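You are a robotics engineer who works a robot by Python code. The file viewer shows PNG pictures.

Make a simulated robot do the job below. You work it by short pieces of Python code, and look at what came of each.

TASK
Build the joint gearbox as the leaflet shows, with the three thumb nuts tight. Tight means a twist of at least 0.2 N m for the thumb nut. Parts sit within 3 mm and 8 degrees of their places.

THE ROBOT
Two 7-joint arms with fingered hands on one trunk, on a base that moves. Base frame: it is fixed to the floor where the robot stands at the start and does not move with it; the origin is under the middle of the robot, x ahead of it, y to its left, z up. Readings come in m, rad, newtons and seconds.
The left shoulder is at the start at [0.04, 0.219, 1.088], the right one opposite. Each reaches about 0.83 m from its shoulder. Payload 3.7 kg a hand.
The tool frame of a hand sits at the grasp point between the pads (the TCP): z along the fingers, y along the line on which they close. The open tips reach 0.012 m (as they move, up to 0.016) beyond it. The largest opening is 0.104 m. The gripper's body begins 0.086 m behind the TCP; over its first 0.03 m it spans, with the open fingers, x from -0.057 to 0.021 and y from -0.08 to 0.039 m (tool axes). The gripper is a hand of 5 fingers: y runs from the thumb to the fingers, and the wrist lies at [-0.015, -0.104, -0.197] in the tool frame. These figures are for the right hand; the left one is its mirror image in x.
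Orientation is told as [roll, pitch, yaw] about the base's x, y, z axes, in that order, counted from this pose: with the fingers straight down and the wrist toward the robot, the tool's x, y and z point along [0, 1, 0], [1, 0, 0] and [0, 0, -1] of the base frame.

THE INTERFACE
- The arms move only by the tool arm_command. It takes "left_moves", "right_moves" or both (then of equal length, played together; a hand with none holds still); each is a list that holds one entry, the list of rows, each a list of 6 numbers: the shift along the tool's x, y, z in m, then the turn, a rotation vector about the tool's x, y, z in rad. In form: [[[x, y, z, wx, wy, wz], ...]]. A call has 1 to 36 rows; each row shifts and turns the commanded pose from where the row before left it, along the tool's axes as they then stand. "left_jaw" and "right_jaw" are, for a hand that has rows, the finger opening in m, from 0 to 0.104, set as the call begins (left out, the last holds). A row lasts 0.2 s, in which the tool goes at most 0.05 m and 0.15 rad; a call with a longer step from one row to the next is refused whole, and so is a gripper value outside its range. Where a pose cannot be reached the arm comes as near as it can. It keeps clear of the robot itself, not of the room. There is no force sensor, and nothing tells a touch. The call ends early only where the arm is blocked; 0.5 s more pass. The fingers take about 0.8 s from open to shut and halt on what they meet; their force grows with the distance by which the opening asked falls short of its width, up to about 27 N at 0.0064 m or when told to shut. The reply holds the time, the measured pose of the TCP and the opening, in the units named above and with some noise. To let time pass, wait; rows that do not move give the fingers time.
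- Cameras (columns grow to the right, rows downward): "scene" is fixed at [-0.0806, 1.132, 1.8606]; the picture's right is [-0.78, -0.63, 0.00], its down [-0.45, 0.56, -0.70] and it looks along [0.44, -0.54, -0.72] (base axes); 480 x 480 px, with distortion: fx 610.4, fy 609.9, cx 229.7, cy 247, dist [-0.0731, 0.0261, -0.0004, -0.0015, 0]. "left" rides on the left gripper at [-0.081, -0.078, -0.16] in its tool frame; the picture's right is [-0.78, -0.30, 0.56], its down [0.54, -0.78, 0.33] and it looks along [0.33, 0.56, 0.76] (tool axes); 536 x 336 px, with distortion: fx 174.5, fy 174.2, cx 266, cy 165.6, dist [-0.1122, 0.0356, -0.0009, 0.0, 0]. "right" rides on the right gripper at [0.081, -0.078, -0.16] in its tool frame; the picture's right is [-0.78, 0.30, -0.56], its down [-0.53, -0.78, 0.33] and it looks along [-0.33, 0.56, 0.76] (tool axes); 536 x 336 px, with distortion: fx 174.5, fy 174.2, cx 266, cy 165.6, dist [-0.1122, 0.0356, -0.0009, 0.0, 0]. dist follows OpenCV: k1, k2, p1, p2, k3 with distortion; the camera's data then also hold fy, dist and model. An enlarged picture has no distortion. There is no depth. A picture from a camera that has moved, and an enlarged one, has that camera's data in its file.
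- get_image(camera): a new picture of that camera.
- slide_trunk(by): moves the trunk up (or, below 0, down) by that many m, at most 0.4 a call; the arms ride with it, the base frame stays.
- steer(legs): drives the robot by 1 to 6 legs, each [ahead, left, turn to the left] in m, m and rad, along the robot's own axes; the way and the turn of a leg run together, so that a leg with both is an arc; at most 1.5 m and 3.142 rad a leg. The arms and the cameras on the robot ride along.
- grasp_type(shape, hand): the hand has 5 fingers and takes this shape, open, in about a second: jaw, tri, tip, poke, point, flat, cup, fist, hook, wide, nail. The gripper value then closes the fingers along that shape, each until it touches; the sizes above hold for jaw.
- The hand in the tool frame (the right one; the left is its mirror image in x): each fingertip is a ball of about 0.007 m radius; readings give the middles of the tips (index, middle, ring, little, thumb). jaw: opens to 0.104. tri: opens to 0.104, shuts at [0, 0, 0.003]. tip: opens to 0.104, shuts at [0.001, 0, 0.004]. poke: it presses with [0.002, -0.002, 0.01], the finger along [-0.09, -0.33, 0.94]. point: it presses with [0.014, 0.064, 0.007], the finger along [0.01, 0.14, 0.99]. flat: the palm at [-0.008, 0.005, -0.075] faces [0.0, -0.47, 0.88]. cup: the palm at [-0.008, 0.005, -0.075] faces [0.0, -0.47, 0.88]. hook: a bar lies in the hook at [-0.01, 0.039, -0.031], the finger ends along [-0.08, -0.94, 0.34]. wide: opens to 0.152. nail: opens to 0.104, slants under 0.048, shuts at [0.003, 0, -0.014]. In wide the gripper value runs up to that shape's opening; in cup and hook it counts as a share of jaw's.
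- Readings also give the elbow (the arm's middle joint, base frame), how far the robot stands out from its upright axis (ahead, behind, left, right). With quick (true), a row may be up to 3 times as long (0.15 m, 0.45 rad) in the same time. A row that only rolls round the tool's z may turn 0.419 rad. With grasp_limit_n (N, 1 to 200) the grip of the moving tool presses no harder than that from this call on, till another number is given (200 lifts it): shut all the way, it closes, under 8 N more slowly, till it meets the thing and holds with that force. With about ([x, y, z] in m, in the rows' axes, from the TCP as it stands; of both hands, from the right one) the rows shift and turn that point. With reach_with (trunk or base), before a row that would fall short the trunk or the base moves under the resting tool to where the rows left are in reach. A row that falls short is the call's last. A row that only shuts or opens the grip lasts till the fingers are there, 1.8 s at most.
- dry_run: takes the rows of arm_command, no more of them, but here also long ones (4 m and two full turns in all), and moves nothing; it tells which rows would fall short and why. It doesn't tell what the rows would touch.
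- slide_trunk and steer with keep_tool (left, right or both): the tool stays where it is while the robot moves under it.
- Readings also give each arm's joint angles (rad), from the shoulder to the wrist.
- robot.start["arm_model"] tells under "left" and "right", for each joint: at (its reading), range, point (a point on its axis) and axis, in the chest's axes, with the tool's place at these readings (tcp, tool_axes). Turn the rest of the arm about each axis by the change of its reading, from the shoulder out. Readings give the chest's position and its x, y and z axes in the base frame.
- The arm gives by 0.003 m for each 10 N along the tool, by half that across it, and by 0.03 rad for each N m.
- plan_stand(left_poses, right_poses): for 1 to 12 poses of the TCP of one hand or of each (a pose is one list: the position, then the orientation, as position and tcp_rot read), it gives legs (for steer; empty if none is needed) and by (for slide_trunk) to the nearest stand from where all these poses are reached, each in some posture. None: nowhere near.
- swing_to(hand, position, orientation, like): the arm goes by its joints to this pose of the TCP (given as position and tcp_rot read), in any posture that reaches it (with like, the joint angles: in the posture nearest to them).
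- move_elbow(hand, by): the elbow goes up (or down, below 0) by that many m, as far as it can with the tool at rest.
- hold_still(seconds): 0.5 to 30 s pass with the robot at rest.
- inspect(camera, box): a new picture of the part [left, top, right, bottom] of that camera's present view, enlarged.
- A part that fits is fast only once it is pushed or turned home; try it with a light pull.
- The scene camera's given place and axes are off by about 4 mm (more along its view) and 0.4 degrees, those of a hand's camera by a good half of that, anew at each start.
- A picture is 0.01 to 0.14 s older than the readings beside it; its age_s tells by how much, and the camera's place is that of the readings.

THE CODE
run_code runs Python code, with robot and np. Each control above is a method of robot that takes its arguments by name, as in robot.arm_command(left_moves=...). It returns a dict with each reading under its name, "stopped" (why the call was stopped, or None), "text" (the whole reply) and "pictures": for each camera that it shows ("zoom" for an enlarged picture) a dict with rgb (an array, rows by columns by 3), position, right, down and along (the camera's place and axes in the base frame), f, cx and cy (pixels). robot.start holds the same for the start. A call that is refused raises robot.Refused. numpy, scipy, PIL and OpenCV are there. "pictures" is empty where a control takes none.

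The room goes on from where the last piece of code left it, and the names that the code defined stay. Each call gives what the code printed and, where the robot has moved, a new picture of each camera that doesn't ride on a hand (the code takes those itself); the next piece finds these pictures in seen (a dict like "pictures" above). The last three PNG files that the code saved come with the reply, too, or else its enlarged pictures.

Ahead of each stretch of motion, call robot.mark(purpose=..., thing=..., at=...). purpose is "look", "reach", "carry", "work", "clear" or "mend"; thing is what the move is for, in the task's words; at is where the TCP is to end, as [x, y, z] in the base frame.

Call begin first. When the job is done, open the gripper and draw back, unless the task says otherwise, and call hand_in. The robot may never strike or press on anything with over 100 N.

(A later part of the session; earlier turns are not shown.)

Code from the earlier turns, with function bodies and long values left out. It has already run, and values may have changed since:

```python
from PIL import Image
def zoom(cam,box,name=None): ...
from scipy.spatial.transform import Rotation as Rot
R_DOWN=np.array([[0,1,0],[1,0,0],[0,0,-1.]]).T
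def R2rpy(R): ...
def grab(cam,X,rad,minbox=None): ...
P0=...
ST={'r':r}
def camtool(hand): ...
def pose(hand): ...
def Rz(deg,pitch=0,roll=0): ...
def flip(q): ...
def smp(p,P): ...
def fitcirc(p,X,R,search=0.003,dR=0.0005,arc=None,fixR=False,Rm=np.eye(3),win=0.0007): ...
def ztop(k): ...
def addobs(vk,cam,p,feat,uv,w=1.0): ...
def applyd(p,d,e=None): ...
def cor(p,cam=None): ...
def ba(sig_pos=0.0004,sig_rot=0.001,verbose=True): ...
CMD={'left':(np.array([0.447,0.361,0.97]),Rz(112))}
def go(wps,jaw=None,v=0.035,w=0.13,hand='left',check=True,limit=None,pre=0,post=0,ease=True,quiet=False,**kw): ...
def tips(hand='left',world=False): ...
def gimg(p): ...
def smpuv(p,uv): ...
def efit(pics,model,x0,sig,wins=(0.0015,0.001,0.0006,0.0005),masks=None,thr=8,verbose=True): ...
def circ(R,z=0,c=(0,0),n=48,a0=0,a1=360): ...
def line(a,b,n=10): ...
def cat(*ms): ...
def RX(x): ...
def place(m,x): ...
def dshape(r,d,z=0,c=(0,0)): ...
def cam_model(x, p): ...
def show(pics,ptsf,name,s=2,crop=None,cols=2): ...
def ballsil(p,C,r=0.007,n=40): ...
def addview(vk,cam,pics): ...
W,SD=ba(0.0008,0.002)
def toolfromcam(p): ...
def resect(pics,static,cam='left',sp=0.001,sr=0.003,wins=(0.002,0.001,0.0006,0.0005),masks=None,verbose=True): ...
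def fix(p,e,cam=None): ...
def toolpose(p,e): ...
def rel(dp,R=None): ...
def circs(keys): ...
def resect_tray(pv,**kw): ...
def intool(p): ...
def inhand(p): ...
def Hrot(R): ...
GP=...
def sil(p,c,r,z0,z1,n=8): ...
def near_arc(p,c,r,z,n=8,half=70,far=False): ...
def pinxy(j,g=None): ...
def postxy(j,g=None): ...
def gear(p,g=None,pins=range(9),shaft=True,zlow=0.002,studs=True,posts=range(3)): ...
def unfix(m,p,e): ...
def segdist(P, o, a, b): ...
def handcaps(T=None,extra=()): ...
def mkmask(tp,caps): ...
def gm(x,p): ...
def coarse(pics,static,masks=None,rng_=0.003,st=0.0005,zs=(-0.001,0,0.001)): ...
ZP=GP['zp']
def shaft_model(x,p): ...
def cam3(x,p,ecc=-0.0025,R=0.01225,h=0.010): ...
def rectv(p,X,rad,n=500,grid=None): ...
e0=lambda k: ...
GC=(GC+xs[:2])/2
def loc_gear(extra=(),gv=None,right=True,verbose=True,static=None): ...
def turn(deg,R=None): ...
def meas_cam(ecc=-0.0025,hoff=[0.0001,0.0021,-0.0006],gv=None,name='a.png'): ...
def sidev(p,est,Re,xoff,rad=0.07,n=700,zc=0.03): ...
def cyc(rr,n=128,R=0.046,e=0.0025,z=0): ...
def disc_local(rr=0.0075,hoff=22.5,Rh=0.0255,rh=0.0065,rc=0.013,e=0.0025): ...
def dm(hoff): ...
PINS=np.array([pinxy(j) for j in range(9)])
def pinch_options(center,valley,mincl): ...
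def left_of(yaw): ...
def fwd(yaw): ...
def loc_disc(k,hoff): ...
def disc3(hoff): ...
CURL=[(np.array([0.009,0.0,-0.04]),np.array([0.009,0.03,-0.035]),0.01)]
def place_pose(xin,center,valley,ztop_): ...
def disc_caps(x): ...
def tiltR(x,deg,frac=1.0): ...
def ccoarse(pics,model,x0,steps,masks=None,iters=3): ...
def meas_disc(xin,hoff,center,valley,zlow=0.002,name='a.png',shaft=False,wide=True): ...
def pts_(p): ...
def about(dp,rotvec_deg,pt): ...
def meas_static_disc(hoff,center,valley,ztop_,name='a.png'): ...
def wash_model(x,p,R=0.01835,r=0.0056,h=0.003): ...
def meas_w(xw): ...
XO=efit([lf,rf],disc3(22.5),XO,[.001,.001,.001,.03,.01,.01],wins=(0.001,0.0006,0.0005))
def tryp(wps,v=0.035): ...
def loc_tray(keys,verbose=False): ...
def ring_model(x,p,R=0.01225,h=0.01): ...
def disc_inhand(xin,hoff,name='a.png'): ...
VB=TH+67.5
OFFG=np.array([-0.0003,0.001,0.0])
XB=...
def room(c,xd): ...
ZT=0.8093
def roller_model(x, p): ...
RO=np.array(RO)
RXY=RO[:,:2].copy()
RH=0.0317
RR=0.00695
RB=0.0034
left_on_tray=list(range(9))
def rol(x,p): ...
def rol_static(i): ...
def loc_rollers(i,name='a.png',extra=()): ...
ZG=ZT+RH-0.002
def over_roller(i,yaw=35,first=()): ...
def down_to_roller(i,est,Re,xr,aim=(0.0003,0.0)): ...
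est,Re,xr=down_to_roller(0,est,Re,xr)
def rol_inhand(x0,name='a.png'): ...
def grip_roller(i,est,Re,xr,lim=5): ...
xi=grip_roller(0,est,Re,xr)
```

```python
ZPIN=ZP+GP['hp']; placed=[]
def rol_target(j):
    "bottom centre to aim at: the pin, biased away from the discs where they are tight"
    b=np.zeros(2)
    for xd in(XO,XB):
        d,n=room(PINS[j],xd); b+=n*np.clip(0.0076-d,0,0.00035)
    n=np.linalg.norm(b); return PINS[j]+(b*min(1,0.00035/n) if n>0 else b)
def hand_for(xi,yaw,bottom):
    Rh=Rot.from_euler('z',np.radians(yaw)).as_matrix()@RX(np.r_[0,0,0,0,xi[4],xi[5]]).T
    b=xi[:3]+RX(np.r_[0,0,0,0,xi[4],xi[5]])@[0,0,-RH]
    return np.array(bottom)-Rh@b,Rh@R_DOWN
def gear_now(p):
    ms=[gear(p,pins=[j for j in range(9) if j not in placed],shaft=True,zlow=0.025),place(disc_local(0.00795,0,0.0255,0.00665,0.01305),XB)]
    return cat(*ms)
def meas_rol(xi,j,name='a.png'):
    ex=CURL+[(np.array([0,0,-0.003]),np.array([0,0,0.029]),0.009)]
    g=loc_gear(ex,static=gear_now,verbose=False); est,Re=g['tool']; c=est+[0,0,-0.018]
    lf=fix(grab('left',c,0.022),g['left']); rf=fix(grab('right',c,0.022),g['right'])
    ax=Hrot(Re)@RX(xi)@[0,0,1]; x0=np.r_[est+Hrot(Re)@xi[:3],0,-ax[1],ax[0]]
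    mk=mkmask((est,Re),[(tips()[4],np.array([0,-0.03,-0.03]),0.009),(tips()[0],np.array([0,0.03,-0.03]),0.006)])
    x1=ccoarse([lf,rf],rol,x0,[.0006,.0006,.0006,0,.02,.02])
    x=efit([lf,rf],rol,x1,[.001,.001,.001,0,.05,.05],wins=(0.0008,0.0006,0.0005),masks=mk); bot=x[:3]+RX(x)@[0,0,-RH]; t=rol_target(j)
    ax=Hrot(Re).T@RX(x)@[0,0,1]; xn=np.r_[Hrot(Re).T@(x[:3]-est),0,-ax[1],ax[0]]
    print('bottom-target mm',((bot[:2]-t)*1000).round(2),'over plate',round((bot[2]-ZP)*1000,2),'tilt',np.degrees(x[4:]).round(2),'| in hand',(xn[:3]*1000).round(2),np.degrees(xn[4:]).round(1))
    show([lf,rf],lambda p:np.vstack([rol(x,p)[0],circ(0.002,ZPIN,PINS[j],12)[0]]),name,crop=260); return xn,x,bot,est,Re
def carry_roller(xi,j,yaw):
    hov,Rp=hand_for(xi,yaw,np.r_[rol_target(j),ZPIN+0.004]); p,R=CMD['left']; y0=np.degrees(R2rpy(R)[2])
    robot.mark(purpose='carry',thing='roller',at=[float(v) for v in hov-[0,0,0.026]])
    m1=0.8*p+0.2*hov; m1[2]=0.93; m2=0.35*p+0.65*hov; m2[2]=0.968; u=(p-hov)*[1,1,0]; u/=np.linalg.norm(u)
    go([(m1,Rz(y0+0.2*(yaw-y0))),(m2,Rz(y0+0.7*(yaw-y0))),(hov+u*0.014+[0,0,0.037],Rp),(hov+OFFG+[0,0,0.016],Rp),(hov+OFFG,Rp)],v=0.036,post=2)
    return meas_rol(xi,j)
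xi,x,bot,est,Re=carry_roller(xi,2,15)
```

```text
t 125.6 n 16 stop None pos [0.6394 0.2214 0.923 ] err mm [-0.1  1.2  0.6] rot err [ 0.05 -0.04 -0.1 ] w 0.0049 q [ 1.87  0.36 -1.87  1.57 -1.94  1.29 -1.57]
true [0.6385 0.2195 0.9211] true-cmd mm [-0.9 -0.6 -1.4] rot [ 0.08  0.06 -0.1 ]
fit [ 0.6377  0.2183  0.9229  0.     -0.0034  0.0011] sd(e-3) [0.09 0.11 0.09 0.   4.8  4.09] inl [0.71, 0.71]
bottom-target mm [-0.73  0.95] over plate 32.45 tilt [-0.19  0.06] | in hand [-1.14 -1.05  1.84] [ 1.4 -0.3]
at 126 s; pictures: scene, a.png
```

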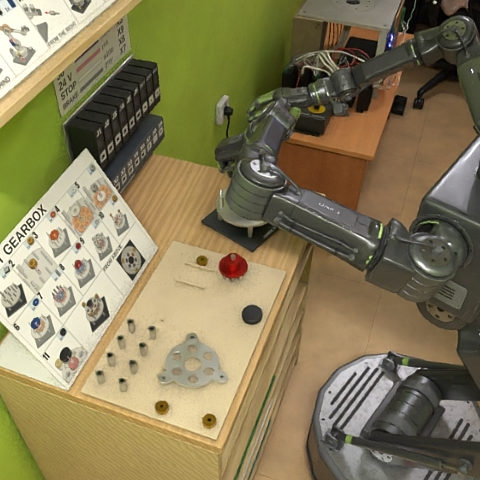

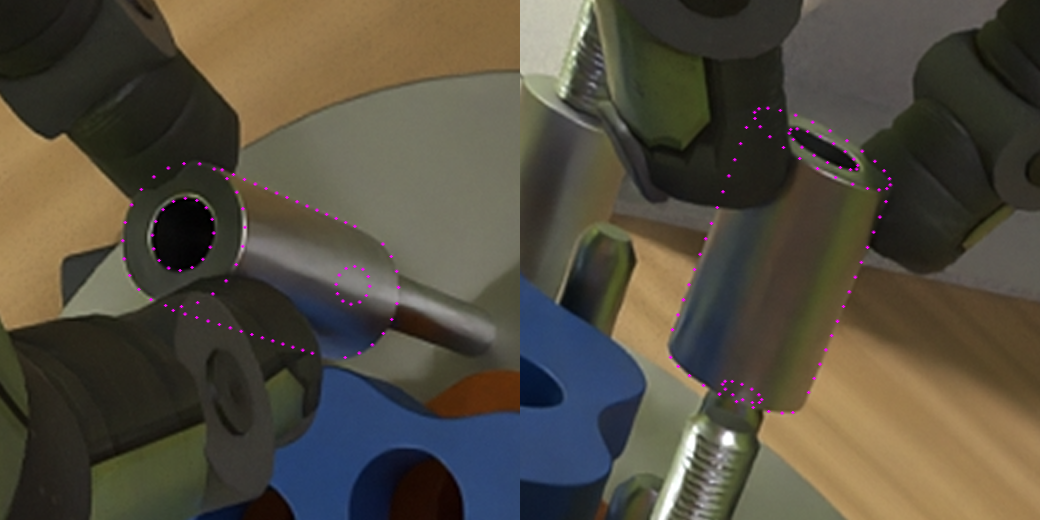

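```python
def rol_step(j,bot,zb,v=0.003,gain=0.9):
    d=(rol_target(j)-bot[:2])*gain; dz=ZP+zb-bot[2]
    go([rel([d[0],d[1],max(dz*0.1,-0.0008)]),rel([d[0],d[1],dz])],v=v)
rol_step(2,bot,0.0255)
xi,x,bot,est,Re=meas_rol(xi,2)
```

```text
t 126.7 n 4 stop None pos [0.6408 0.2196 0.9161] err mm [0.7 0.3 0.6] rot err [ 0.05 -0.04 -0.1 ] w 0.0049 q [ 1.86  0.35 -1.88  1.56 -1.95  1.29 -1.57]
true [0.6403 0.218  0.9155] true-cmd mm [ 0.1 -1.3 -0. ] rot [ 0.12  0.02 -0.08]
fit [0.6395 0.2163 0.9174 0.     0.0258 0.0216] sd(e-3) [0.08 0.12 0.11 0.   5.1  4.01] inl [0.65, 0.67]
bottom-target mm [ 0.42 -0.12] over plate 26.88 tilt [1.48 1.24] | in hand [-1.17 -1.49  1.83] [3.3 0.5]
at 127 s; pictures: scene, a.png
```

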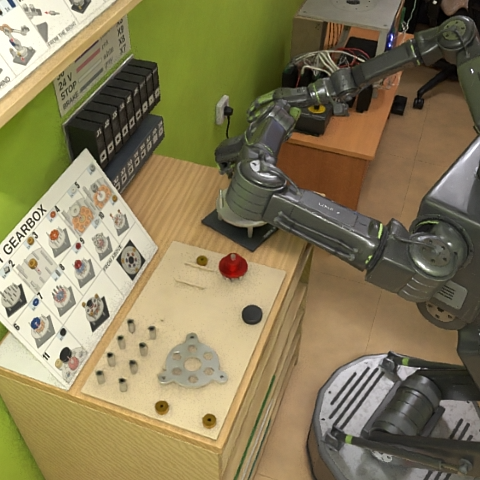

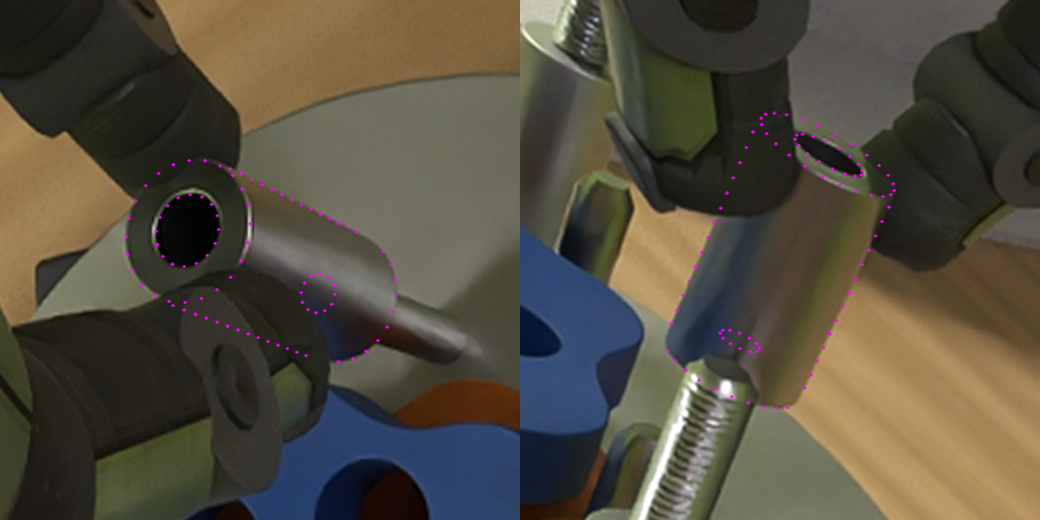

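```python
def rol_push(j,x,bot,zb,v=0.004,gain=0.7):
    d=(rol_target(j)-x[:2])*gain; dz=ZP+zb-bot[2]
    go([rel([d[0],d[1],-0.0008]),rel([d[0],d[1],dz])],v=v)
rol_push(2,x,bot,0.0075)
xi,x,bot,est,Re=meas_rol(xi,2)
```

```text
t 128.2 n 7 stop None pos [0.6404 0.2204 0.8974] err mm [1.1 0.4 1.3] rot err [ 0.16 -0.01 -0.1 ] w 0.0049 q [ 1.83  0.36 -1.9   1.57 -1.99  1.27 -1.54]
true [0.6396 0.2193 0.8967] true-cmd mm [ 0.2 -0.6  0.6] rot [ 0.11  0.1  -0.08]
fit [ 0.6388  0.2176  0.8988  0.     -0.0332  0.0079] sd(e-3) [0.09 0.12 0.11 0.   5.35 4.34] inl [0.65, 0.63]
bottom-target mm [ 0.12 -0.7 ] over plate 8.28 tilt [-1.9   0.45] | in hand [-1.22 -1.51  1.97] [-0.2  0.5]
at 128 s; pictures: scene, a.png
```

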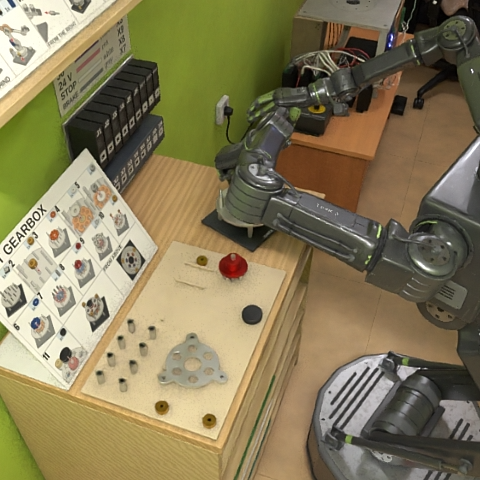

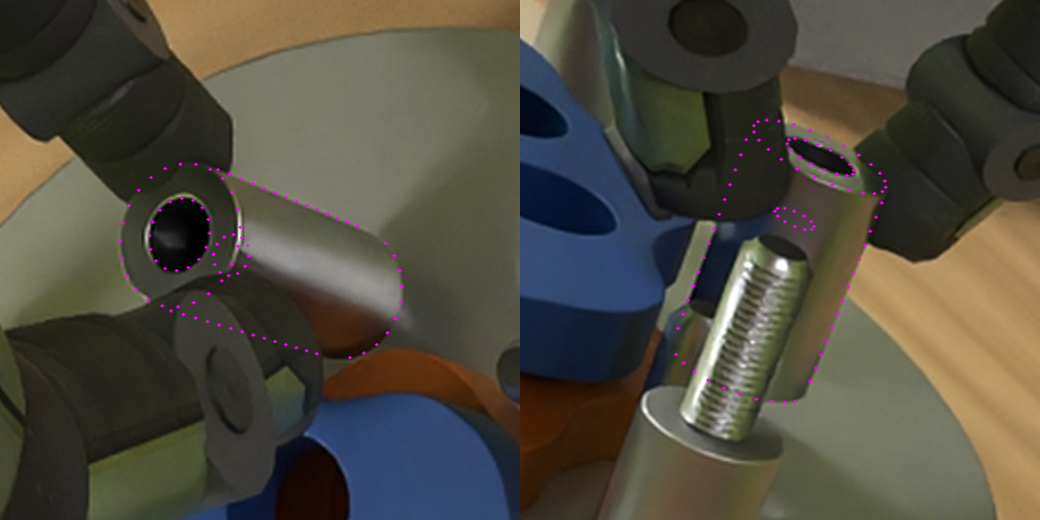

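```python
def release_roller(j,bot,zb=0.0068):
    dz=min(0,ZP+zb-bot[2]); 
    if dz<-0.0006: go([rel([0,0,dz])],v=0.004,quiet=True)
    robot.mark(purpose='clear',thing='roller',at=[float(v) for v in CMD['left'][0]+[0,0,0.055]])
    go([],jaw=0.02,post=1,quiet=True); placed.append(j)
    return [rel([0,0,0.04])]
def check_gear(name='c.png'):
    st=lambda p:cat(gear(p,pins=[j for j in range(9) if j not in placed],shaft=True,zlow=0.025),place(disc_local(0.00795,0,0.0255,0.00665,0.01305),XB))
    ps=[]
    for cam,rad in(('right',0.06),('scene',0.06)):
        p=grab(cam,[GC[0],GC[1],0.878],rad); d=coarse([cor(p)],st,None,0.0025,zs=(-0.001,0,0.001)); pre=applyd(p,np.zeros(6),np.r_[-d,0,0,0])
        e=resect([pre],st,cam,sp=0.001,sr=0.002 if cam=='right' else 0.0003,wins=(0.001,0.0007,0.0005),verbose=False); e[:3]-=d; ps.append(fix(p,e))
    show(ps,lambda p:np.vstack([circ(0.0068,ZP+RH,PINS[j],20)[0] for j in placed]+[place(cyc(0.00795,64),XB)[0]]),name,s=2,cols=2); return ps
first=release_roller(2,bot)
est,Re,xr=over_roller(1,first=first)
ps=check_gear()
```

```text
t 134.4 n 16 stop None pos [0.5216 0.6423 0.8599] err mm [ 0.8 -0.1 -1.1] rot err [ 0.08 -0.01 -0.11] w 0.0283 q [ 1.93  1.47 -2.05  1.88 -2.18  1.13 -1.96]
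[[-0.0004  0.0197  0.0035]
 [ 0.     -0.0213  0.0032]]
views [1, 5] true [0.5221 0.6407 0.8577] true-cmd [ 1.3 -1.6 -3.3] roller-known [ 0.  -0.1] roller in hand [ -0.8   1.2 -16.7]
at 134 s; pictures: scene, a.png
```

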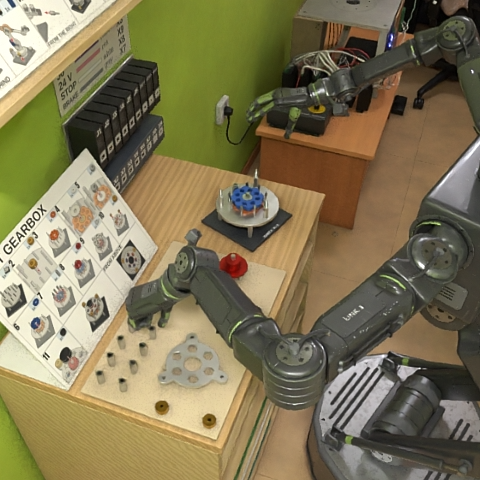

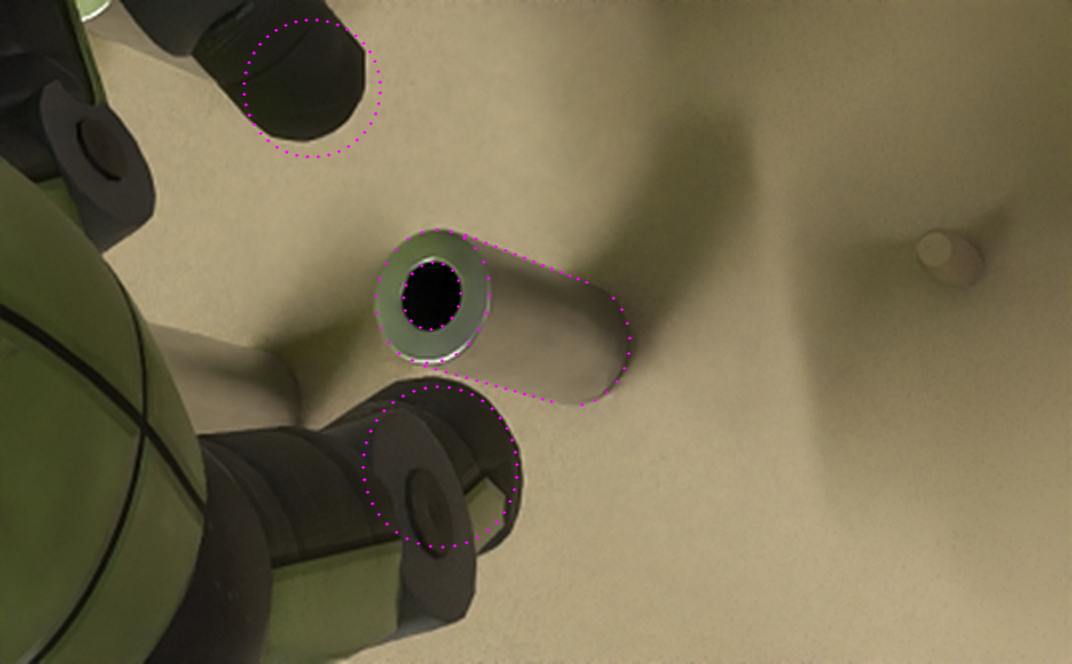

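```python
im=Image.open('c.png'); print(im.size); im.resize((im.size[0]*2//3,im.size[1]*2//3)).save('c2.png')
OFFT=np.array([0.0009,-0.0013,-0.0005])
def down_to_roller(i,est,Re,xr,aim=(-0.0004,0.0003)):
    tgt=np.r_[xr[:2],ZG]-Hrot(Re)@[aim[0],aim[1],0]; off=0.4*(est-CMD['left'][0])+0.6*OFFT
    go([(tgt-off,CMD['left'][1])],v=0.011,post=1); return loc_rollers(i)
est,Re,xr=down_to_roller(1,est,Re,xr)
```

```text
(2144, 960)
t 135.1 n 3 stop None pos [0.5203 0.6419 0.84  ] err mm [ 0.  -0.8 -0.6] rot err [ 0.08 -0.01 -0.11] w 0.0283 q [ 1.88  1.46 -2.07  1.87 -2.21  1.09 -1.92]
views [1, 5] true [0.5215 0.641  0.8388] true-cmd [ 1.2 -1.7 -1.8] roller-known [ 0. -0.] roller in hand [-0.4  0.6  2.2]
at 135 s; pictures: scene, c2.png, a.png
```

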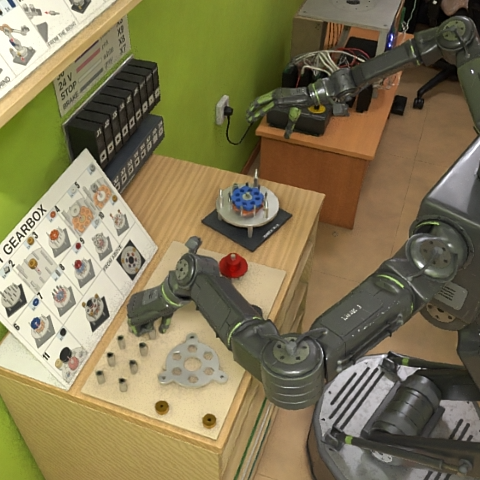

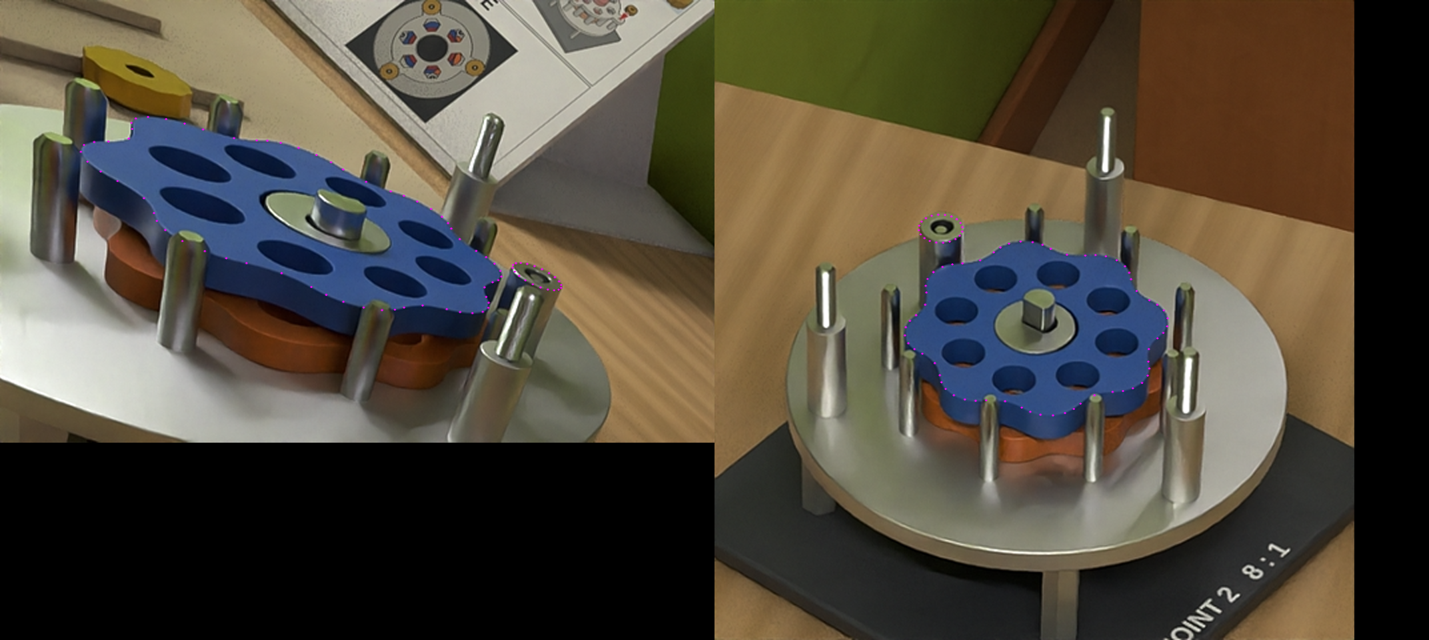

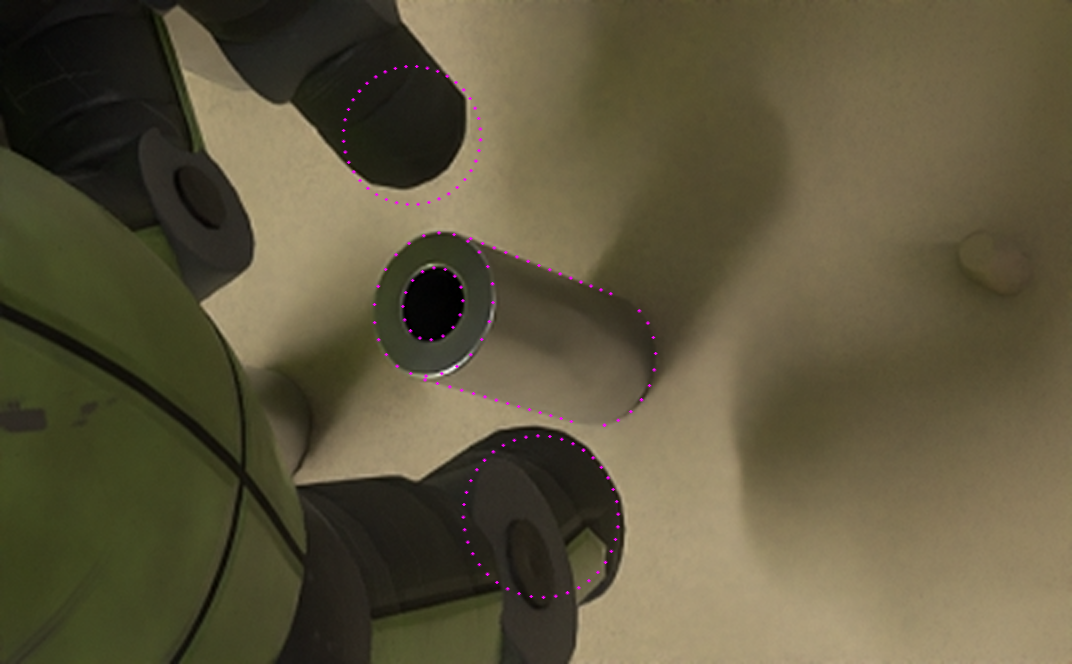

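```python
xi=grip_roller(1,est,Re,xr); Image.open('a.png').crop((300,130,800,530)).save('b.png')
OFFG=np.array([-0.0002,0.001,-0.0002])
assert abs(xi[1])<0.003 and np.abs(xi[4:]).max()<0.15
xi,x,bot,est,Re=carry_roller(xi,8,15)
```

```text
t 136.4 n 1 stop None pos [0.5203 0.6423 0.8397] err mm [ 0.  -0.4 -0.9] rot err [ 0.08 -0.01 -0.11] w 0.0102 q [ 1.88  1.46 -2.07  1.87 -2.21  1.09 -1.92]
[[-0.001   0.0119  0.004 ]
 [-0.0003 -0.0127  0.0029]]
t 137.8 n 5 stop None pos [0.5211 0.6424 0.8839] err mm [ 0.8 -0.3  1.3] rot err [ 0.08 -0.01 -0.11] w 0.0088 q [ 1.95  1.48 -1.99  1.88 -2.13  1.2  -2.  ]
in hand mm [1.38 0.35 2.34] tilt [0.54 1.47] w 0.0088
t 142.1 n 17 stop None pos [0.5617 0.1916 0.9226] err mm [-0.   0.8 -0.2] rot err [-0.41  0.1  -0.06] w 0.0101 q [ 1.93  0.33 -1.88  1.85 -1.96  1.42 -1.31]
true [0.5615 0.19   0.9225] true-cmd mm [-0.2 -0.8 -0.3] rot [-0.38  0.02  0.14]
fit [ 0.5631  0.1903  0.9255  0.     -0.0145  0.0301] sd(e-3) [0.07 0.11 0.09 0.   4.97 3.46] inl [0.71, 0.71]
bottom-target mm [-0.9  -0.68] over plate 34.99 tilt [-0.83  1.72] | in hand [ 1.72 -0.2   2.94] [0.6 3.2]
at 142 s; pictures: scene, b.png, a.png
```

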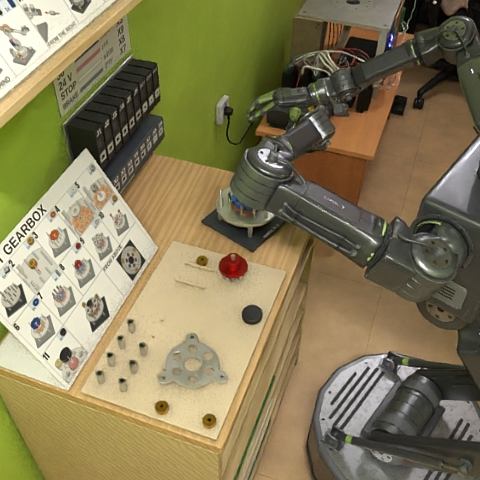

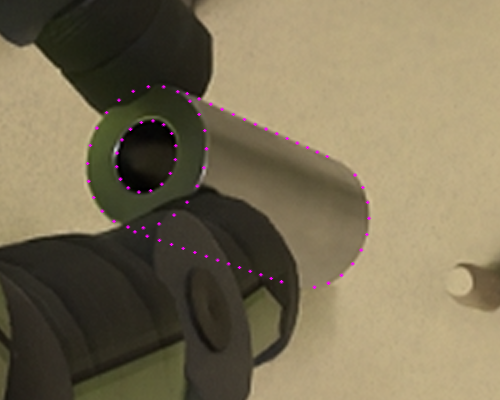

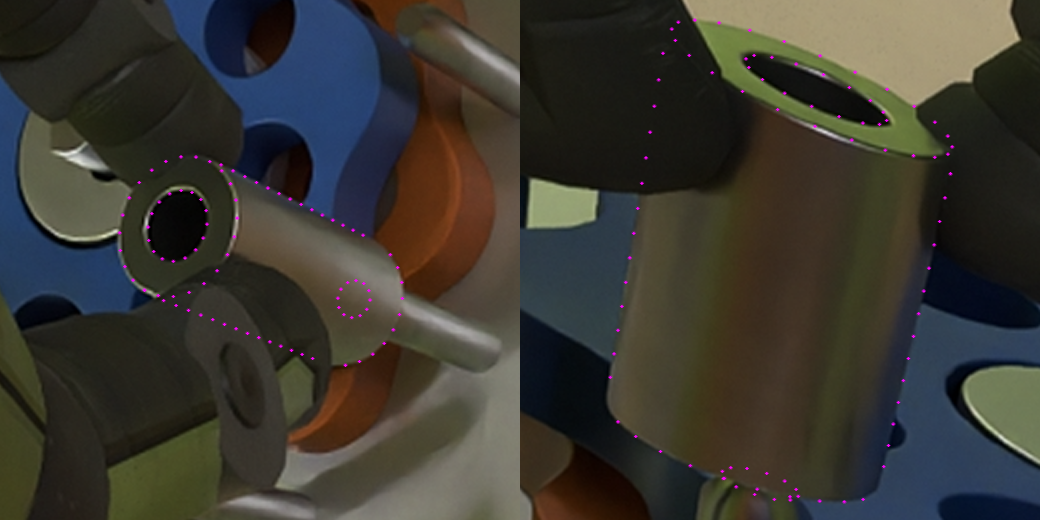

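```python
def rol_step(j,x,bot,zb,v=0.003,gain=0.9,tg=0.8):
    d=(rol_target(j)-bot[:2])*gain; dz=ZP+zb-bot[2]; rv=[-np.degrees(x[4])*tg,-np.degrees(x[5])*tg,0]
    go([about([d[0],d[1],max(dz*0.2,-0.0015)],rv,bot),about([d[0],d[1],dz],rv,bot)],v=v)
rol_step(8,x,bot,0.0255)
xi,x,bot,est,Re=meas_rol(xi,8)
```

```text
t 143.2 n 5 stop None pos [0.5629 0.1926 0.9147] err mm [1.1 1.5 1.4] rot err [0.31 0.07 0.03] w 0.0101 q [ 1.92  0.31 -1.9   1.86 -2.    1.43 -1.28]
true [0.5617 0.1906 0.9149] true-cmd mm [-0.1 -0.4  1.6] rot [0.25 0.12 0.12]
fit [ 0.5631  0.1908  0.9183  0.      0.0085 -0.0014] sd(e-3) [0.07 0.12 0.09 0.   5.26 3.21] inl [0.71, 0.68]
bottom-target mm [0.03 0.59] over plate 27.8 tilt [ 0.49 -0.08] | in hand [ 1.52 -0.18  3.35] [0.4 2.7]
at 143 s; pictures: scene, a.png
```

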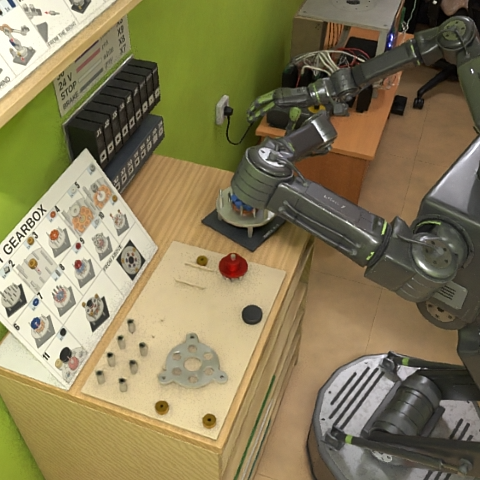

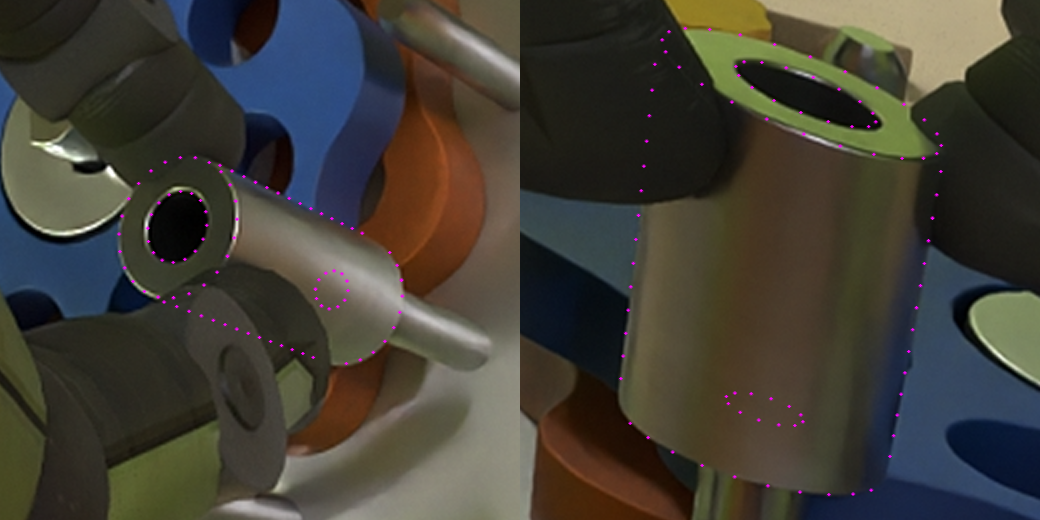

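```python
go([rel([-0.0001,-0.0006,-0.001]),rel([-0.0001,-0.0006,-0.0065])],v=0.0025)
xi,x,bot,est,Re=meas_rol(xi,8)
```

```text
t 144.5 n 4 stop None pos [0.5618 0.1901 0.9098] err mm [ 0.1 -0.4  3. ] rot err [0.31 0.07 0.03] w 0.0101 q [ 1.91  0.31 -1.91  1.86 -2.01  1.43 -1.26]
true [0.561  0.1896 0.9076] true-cmd mm [-0.7 -0.9  0.8] rot [0.2  0.03 0.14]
fit [ 0.5626  0.1901  0.9106  0.      0.0162 -0.0085] sd(e-3) [0.07 0.12 0.1  0.   4.82 3.24] inl [0.71, 0.71]
bottom-target mm [-0.26  0.14] over plate 20.08 tilt [ 0.93 -0.49] | in hand [1.76 0.1  2.87] [0.8 2.3]
at 144 s; pictures: scene, a.png
```

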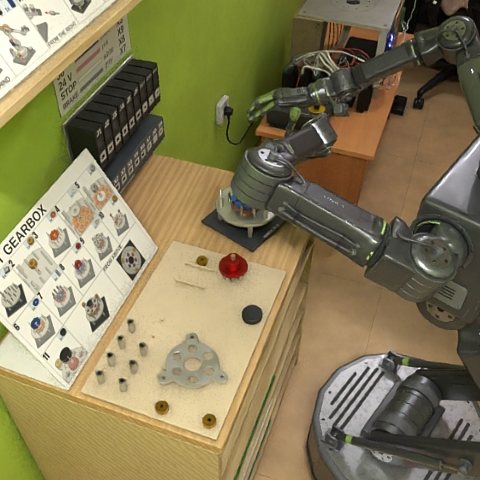

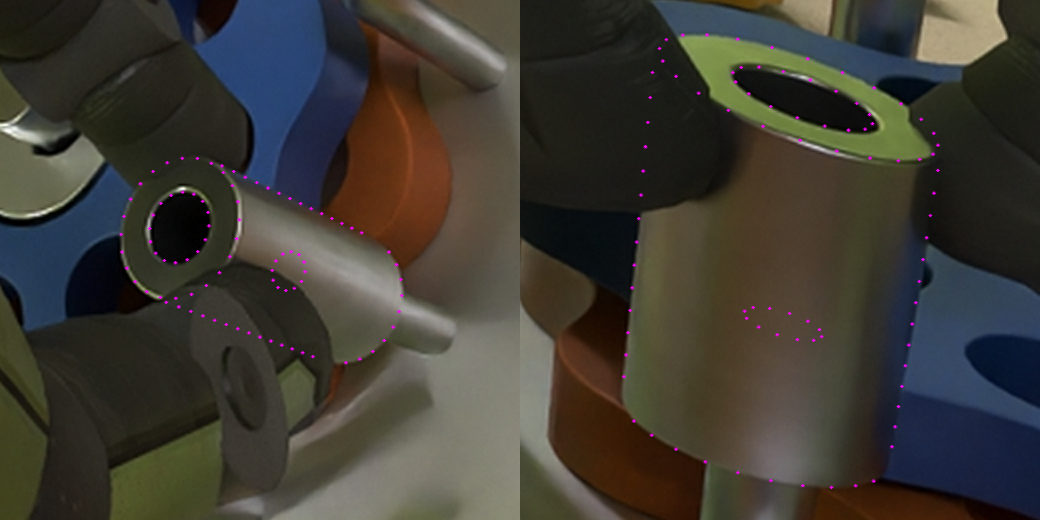

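```python
go([rel([0.0009,0.0007,-0.012])],v=0.004)
xi,x,bot,est,Re=meas_rol(xi,8); Image.open('a.png').save('b.png')
def check_gear(name='c.png'):
    global XB
    st=lambda p:gear(p,pins=[j for j in range(9) if j not in placed],shaft=True,zlow=0.025)
    ps=[]
    for cam,rad in(('right',0.06),('scene',0.06)):
        p=grab(cam,[GC[0],GC[1],0.878],rad); d=coarse([cor(p)],st,None,0.0025,zs=(-0.001,0,0.001)); pre=applyd(p,np.zeros(6),np.r_[-d,0,0,0])
        e=resect([pre],st,cam,sp=0.001,sr=0.002 if cam=='right' else 0.0003,wins=(0.001,0.0007,0.0005),verbose=False); e[:3]-=d; ps.append(fix(p,e))
    xb=efit(ps,disc3(0),XB,[.001,.001,0,.02,0,0],wins=(0.001,0.0006,0.0005),verbose=False); print('blue',((xb[:2]-GC)*1000).round(2),round(np.degrees(xb[3])-VB,2),'room',[round(room(PINS[j],xb)[0]*1000,2) for j in range(9)]); XB=xb
    show(ps,lambda p:np.vstack([circ(0.0068,ZP+RH,PINS[j],20)[0] for j in placed]+[place(cyc(0.00795,64),XB)[0]]),name,s=1.5,cols=2); return ps
if bot[2]-ZP<0.0095:
    first=release_roller(8,bot,0.008)
    est,Re,xr=over_roller(5,first=first)
    ps=check_gear()
```

```text
t 145.7 n 5 stop None pos [0.5624 0.1911 0.8974] err mm [-0.2 -0.1  2.6] rot err [0.31 0.07 0.03] w 0.0098 q [ 1.89  0.3  -1.92  1.86 -2.04  1.42 -1.25]
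true [0.5627 0.19   0.8956] true-cmd mm [ 0.1 -1.2  0.8] rot [0.31 0.07 0.1 ]
fit [0.5641 0.1903 0.8987 0.     0.0336 0.0251] sd(e-3) [0.07 0.13 0.1  0.   4.95 3.23] inl [0.69, 0.6]
bottom-target mm [0.24 0.93] over plate 8.19 tilt [1.93 1.44] | in hand [ 1.61 -0.02  3.01] [2.2 3.9]
t 151.4 n 16 stop None pos [0.5684 0.6571 0.8636] err mm [ 0.2 -1.1  2.6] rot err [-0.35  0.1  -0.05] w 0.0273 q [ 1.91  1.33 -2.06  1.66 -2.08  1.05 -2.02]
[[ 0.      0.0211  0.004 ]
 [-0.0004 -0.0218  0.0026]]
views [5] true [0.5691 0.6585 0.8609] true-cmd [ 0.9  0.3 -0.1] roller-known [-0. -0.] roller in hand [ -1.4  -0.5 -19.9]
blue [-1.    2.23] 0.46 room [np.float64(7.68), np.float64(8.26), np.float64(8.79), np.float64(9.14), np.float64(8.75), np.float64(7.35), np.float64(6.77), np.float64(6.81), np.float64(7.16)]
at 151 s; pictures: scene, b.png, a.png, c.png
```

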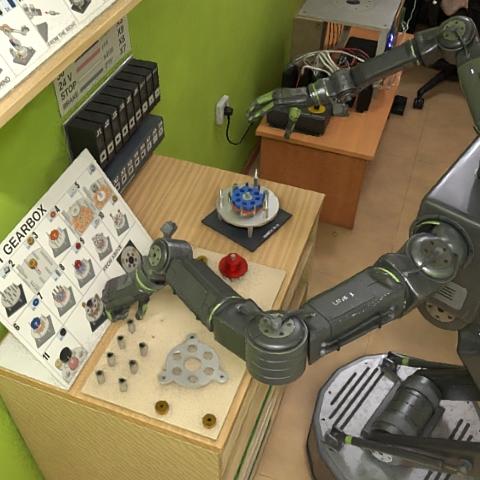

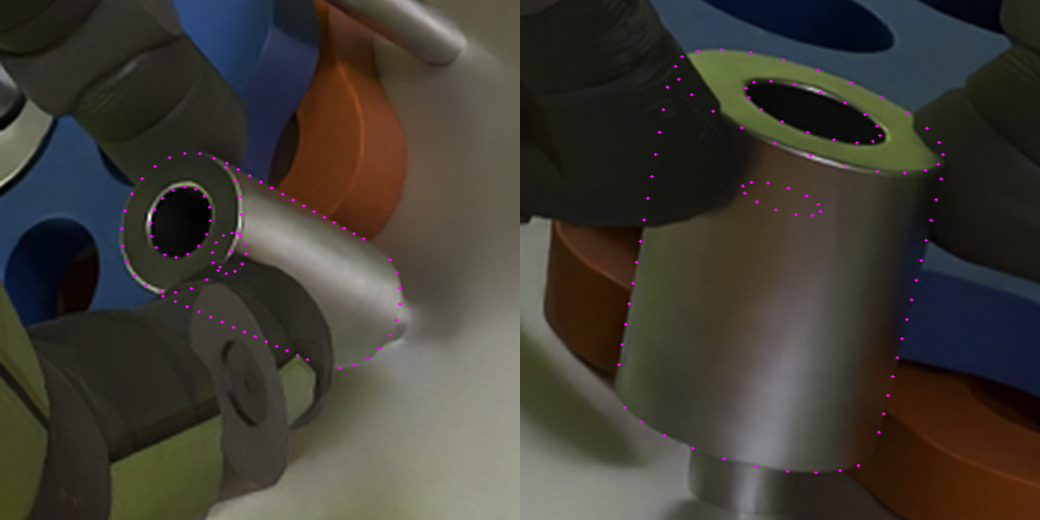

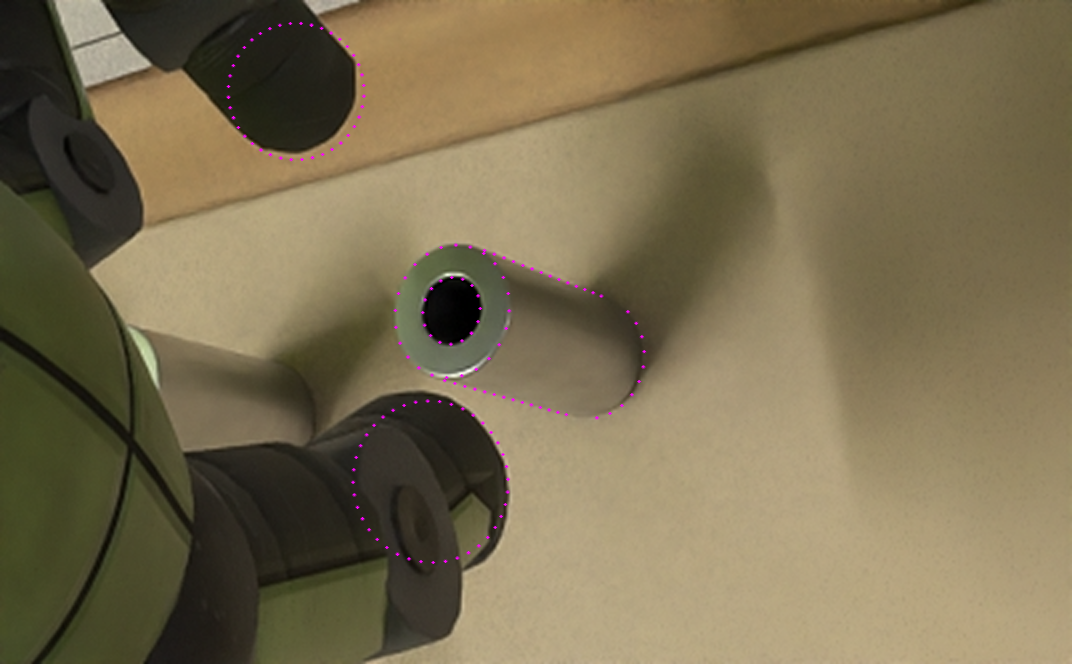

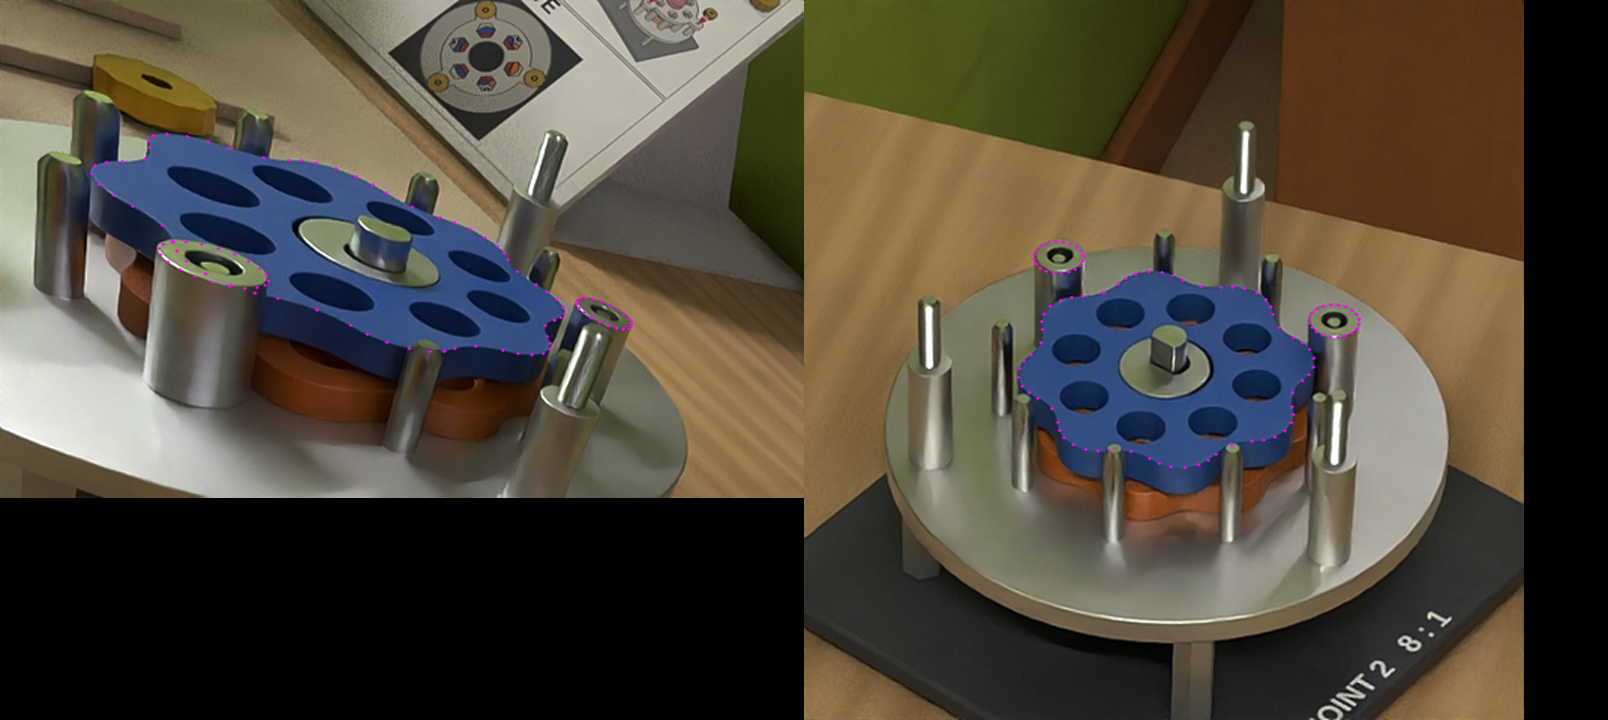

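```python
def rol_target(j):
    b=np.zeros(2)
    for xd in(XO,XB):
        d,n=room(PINS[j],xd); b+=n*np.clip(0.0076-d,0,0.0005)
    n=np.linalg.norm(b); return PINS[j]+(b*min(1,0.0005/n) if n>0 else b)
def fetch(i,j,yaw):
    global est,Re,xr,xi,x,bot
    est,Re,xr=down_to_roller(i,est,Re,xr,aim=(-0.0002,0.0003)); h=Hrot(Re).T@(xr[:3]-est)
    if abs(h[1]-0.0003)>0.0008 or abs(h[0])>0.0016:
        go([rel(Hrot(Re)@[h[0]+0.0002,h[1]-0.0003,0])],v=0.005); est,Re,xr=loc_rollers(i)
    xi=grip_roller(i,est,Re,xr); Image.open('a.png').crop((300,130,800,530)).save('b.png')
    assert abs(xi[1])<0.003 and np.abs(xi[4:]).max()<0.15
    xi,x,bot,est,Re=carry_roller(xi,j,yaw)
fetch(5,7,15)
```

```text
t 152.2 n 3 stop None pos [0.5675 0.6586 0.8415] err mm [-0.2  0.9  2.1] rot err [-0.38 -0.06 -0.05] w 0.0273 q [ 1.93  1.31 -2.16  1.66 -2.1   0.99 -1.97]
views [5] true [0.5691 0.6558 0.8402] true-cmd [ 1.5 -1.9  0.8] roller-known [0. 0.] roller in hand [0.  1.6 0.8]
t 152.9 n 1 stop None pos [0.5688 0.659  0.8399] err mm [1.7 0.1 0.6] rot err [-0.38 -0.06 -0.05] w 0.0273 q [ 1.93  1.32 -2.16  1.66 -2.1   0.99 -1.97]
views [5] true [0.5683 0.658  0.8385] true-cmd [ 1.2 -0.9 -0.8] roller-known [0. 0.] roller in hand [-0.5 -0.6  2.5]
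t 154.4 n 1 stop None pos [0.569  0.6589 0.8404] err mm [1.9 0.  1.1] rot err [-0.45  0.04 -0.05] w 0.0086 q [ 1.93  1.31 -2.16  1.66 -2.1   0.99 -1.97]
[[-0.0011  0.0111  0.0033]
 [ 0.0003 -0.0132  0.0026]]
t 155.7 n 5 stop None pos [0.5679 0.6578 0.8834] err mm [ 0.8 -1.1  2.1] rot err [-0.27  0.09 -0.11] w 0.0073 q [ 2.    1.33 -2.1   1.67 -2.05  1.1  -2.05]
in hand mm [-1.43 -1.1   2.37] tilt [0.97 1.11] w 0.0073
t 159.8 n 17 stop None pos [0.5514 0.2219 0.924 ] err mm [3.1 1.6 1.2] rot err [-0.24  0.02 -0.  ] w 0.0073 q [ 1.95  0.43 -1.89  1.95 -1.98  1.42 -1.3 ]
true [0.5496 0.2201 0.9224] true-cmd mm [ 1.2 -0.3 -0.4] rot [-0.09 -0.01  0.11]
fit [ 0.5491  0.2195  0.9234  0.     -0.0081  0.003 ] sd(e-3) [0.06 0.1  0.07 0.   5.35 3.38] inl [0.67, 0.6]
bottom-target mm [1.58 1.28] over plate 32.91 tilt [-0.46  0.17] | in hand [-0.62 -0.47  1.  ] [0.7 1.4]
at 160 s; pictures: scene, b.png, a.png
```

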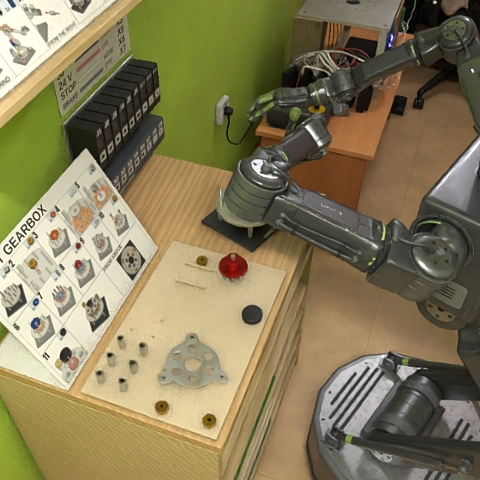

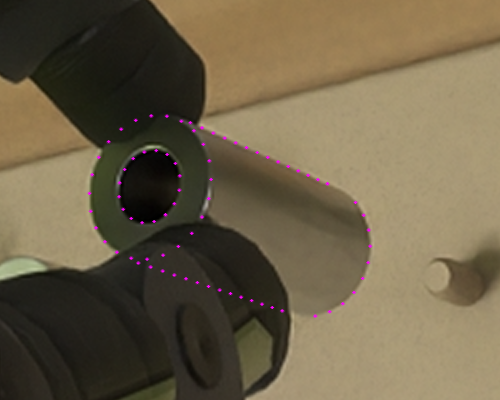

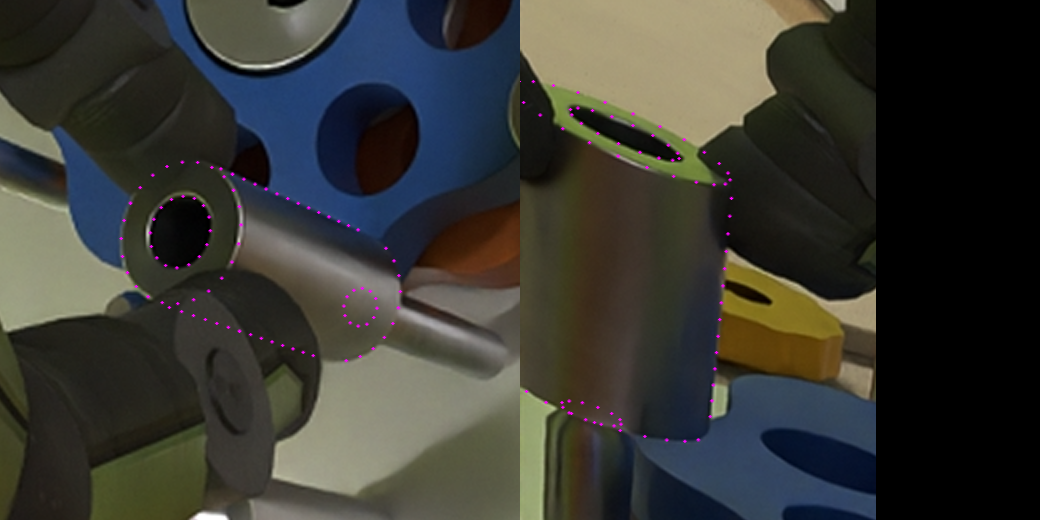

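```python
def rol_step(j,x,bot,zb,v=0.003,gain=0.9,tg=0.8):
    d=(rol_target(j)-bot[:2])*gain; dz=ZP+zb-bot[2]; rv=[-np.degrees(x[4])*tg,-np.degrees(x[5])*tg,0]
    top=ZPIN+0.001-bot[2]
    go([about([d[0],d[1],min(0,max(top,-0.003))],rv,bot),about([d[0],d[1],dz],rv,bot)],v=v)
rol_step(7,x,bot,0.0255,v=0.0025)
xi,x,bot,est,Re=meas_rol(xi,7)
pz=cor(zoom('scene',[115,300,175,360]),'scene')
def peg(x,p): return circ(x[3],x[2],x[:2],20)
for i in(0,1,5):
    best=max((fitcirc(pz,np.r_[RXY[i],ZT+h],0.0018,search=0,dR=0,win=0.0005) or (0,0,0),h) [0][2:]+(h,) for h in np.arange(0.005,0.013,0.0005)); print(i,best)
show([pz],lambda p:np.vstack([circ(0.0018,ZT+0.008,RXY[i],10)[0] for i in(0,1,5)]),'b.png',s=2)
```

```text
t 160.9 n 5 stop None pos [0.5485 0.2194 0.9176] err mm [1.7 0.4 2.2] rot err [-0.3  -0.12  0.12] w 0.0073 q [ 1.95  0.42 -1.92  1.96 -1.98  1.41 -1.28]
true [0.5477 0.2185 0.9172] true-cmd mm [ 0.9 -0.5  1.8] rot [-0.17 -0.21  0.13]
fit [ 0.5471  0.2176  0.9188  0.     -0.0013 -0.0055] sd(e-3) [0.07 0.12 0.08 0.   5.32 3.57] inl [0.64, 0.54]
bottom-target mm [-0.1  -0.41] over plate 28.3 tilt [-0.07 -0.32] | in hand [-0.79 -0.73  1.59] [0.7 1.2]
0 (0.8472222222222222, np.float64(0.006999999999999998))
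1 (0.875, np.float64(0.007499999999999998))
5 (0.8333333333333334, np.float64(0.007999999999999997))
at 161 s; pictures: scene, a.png, b.png
```

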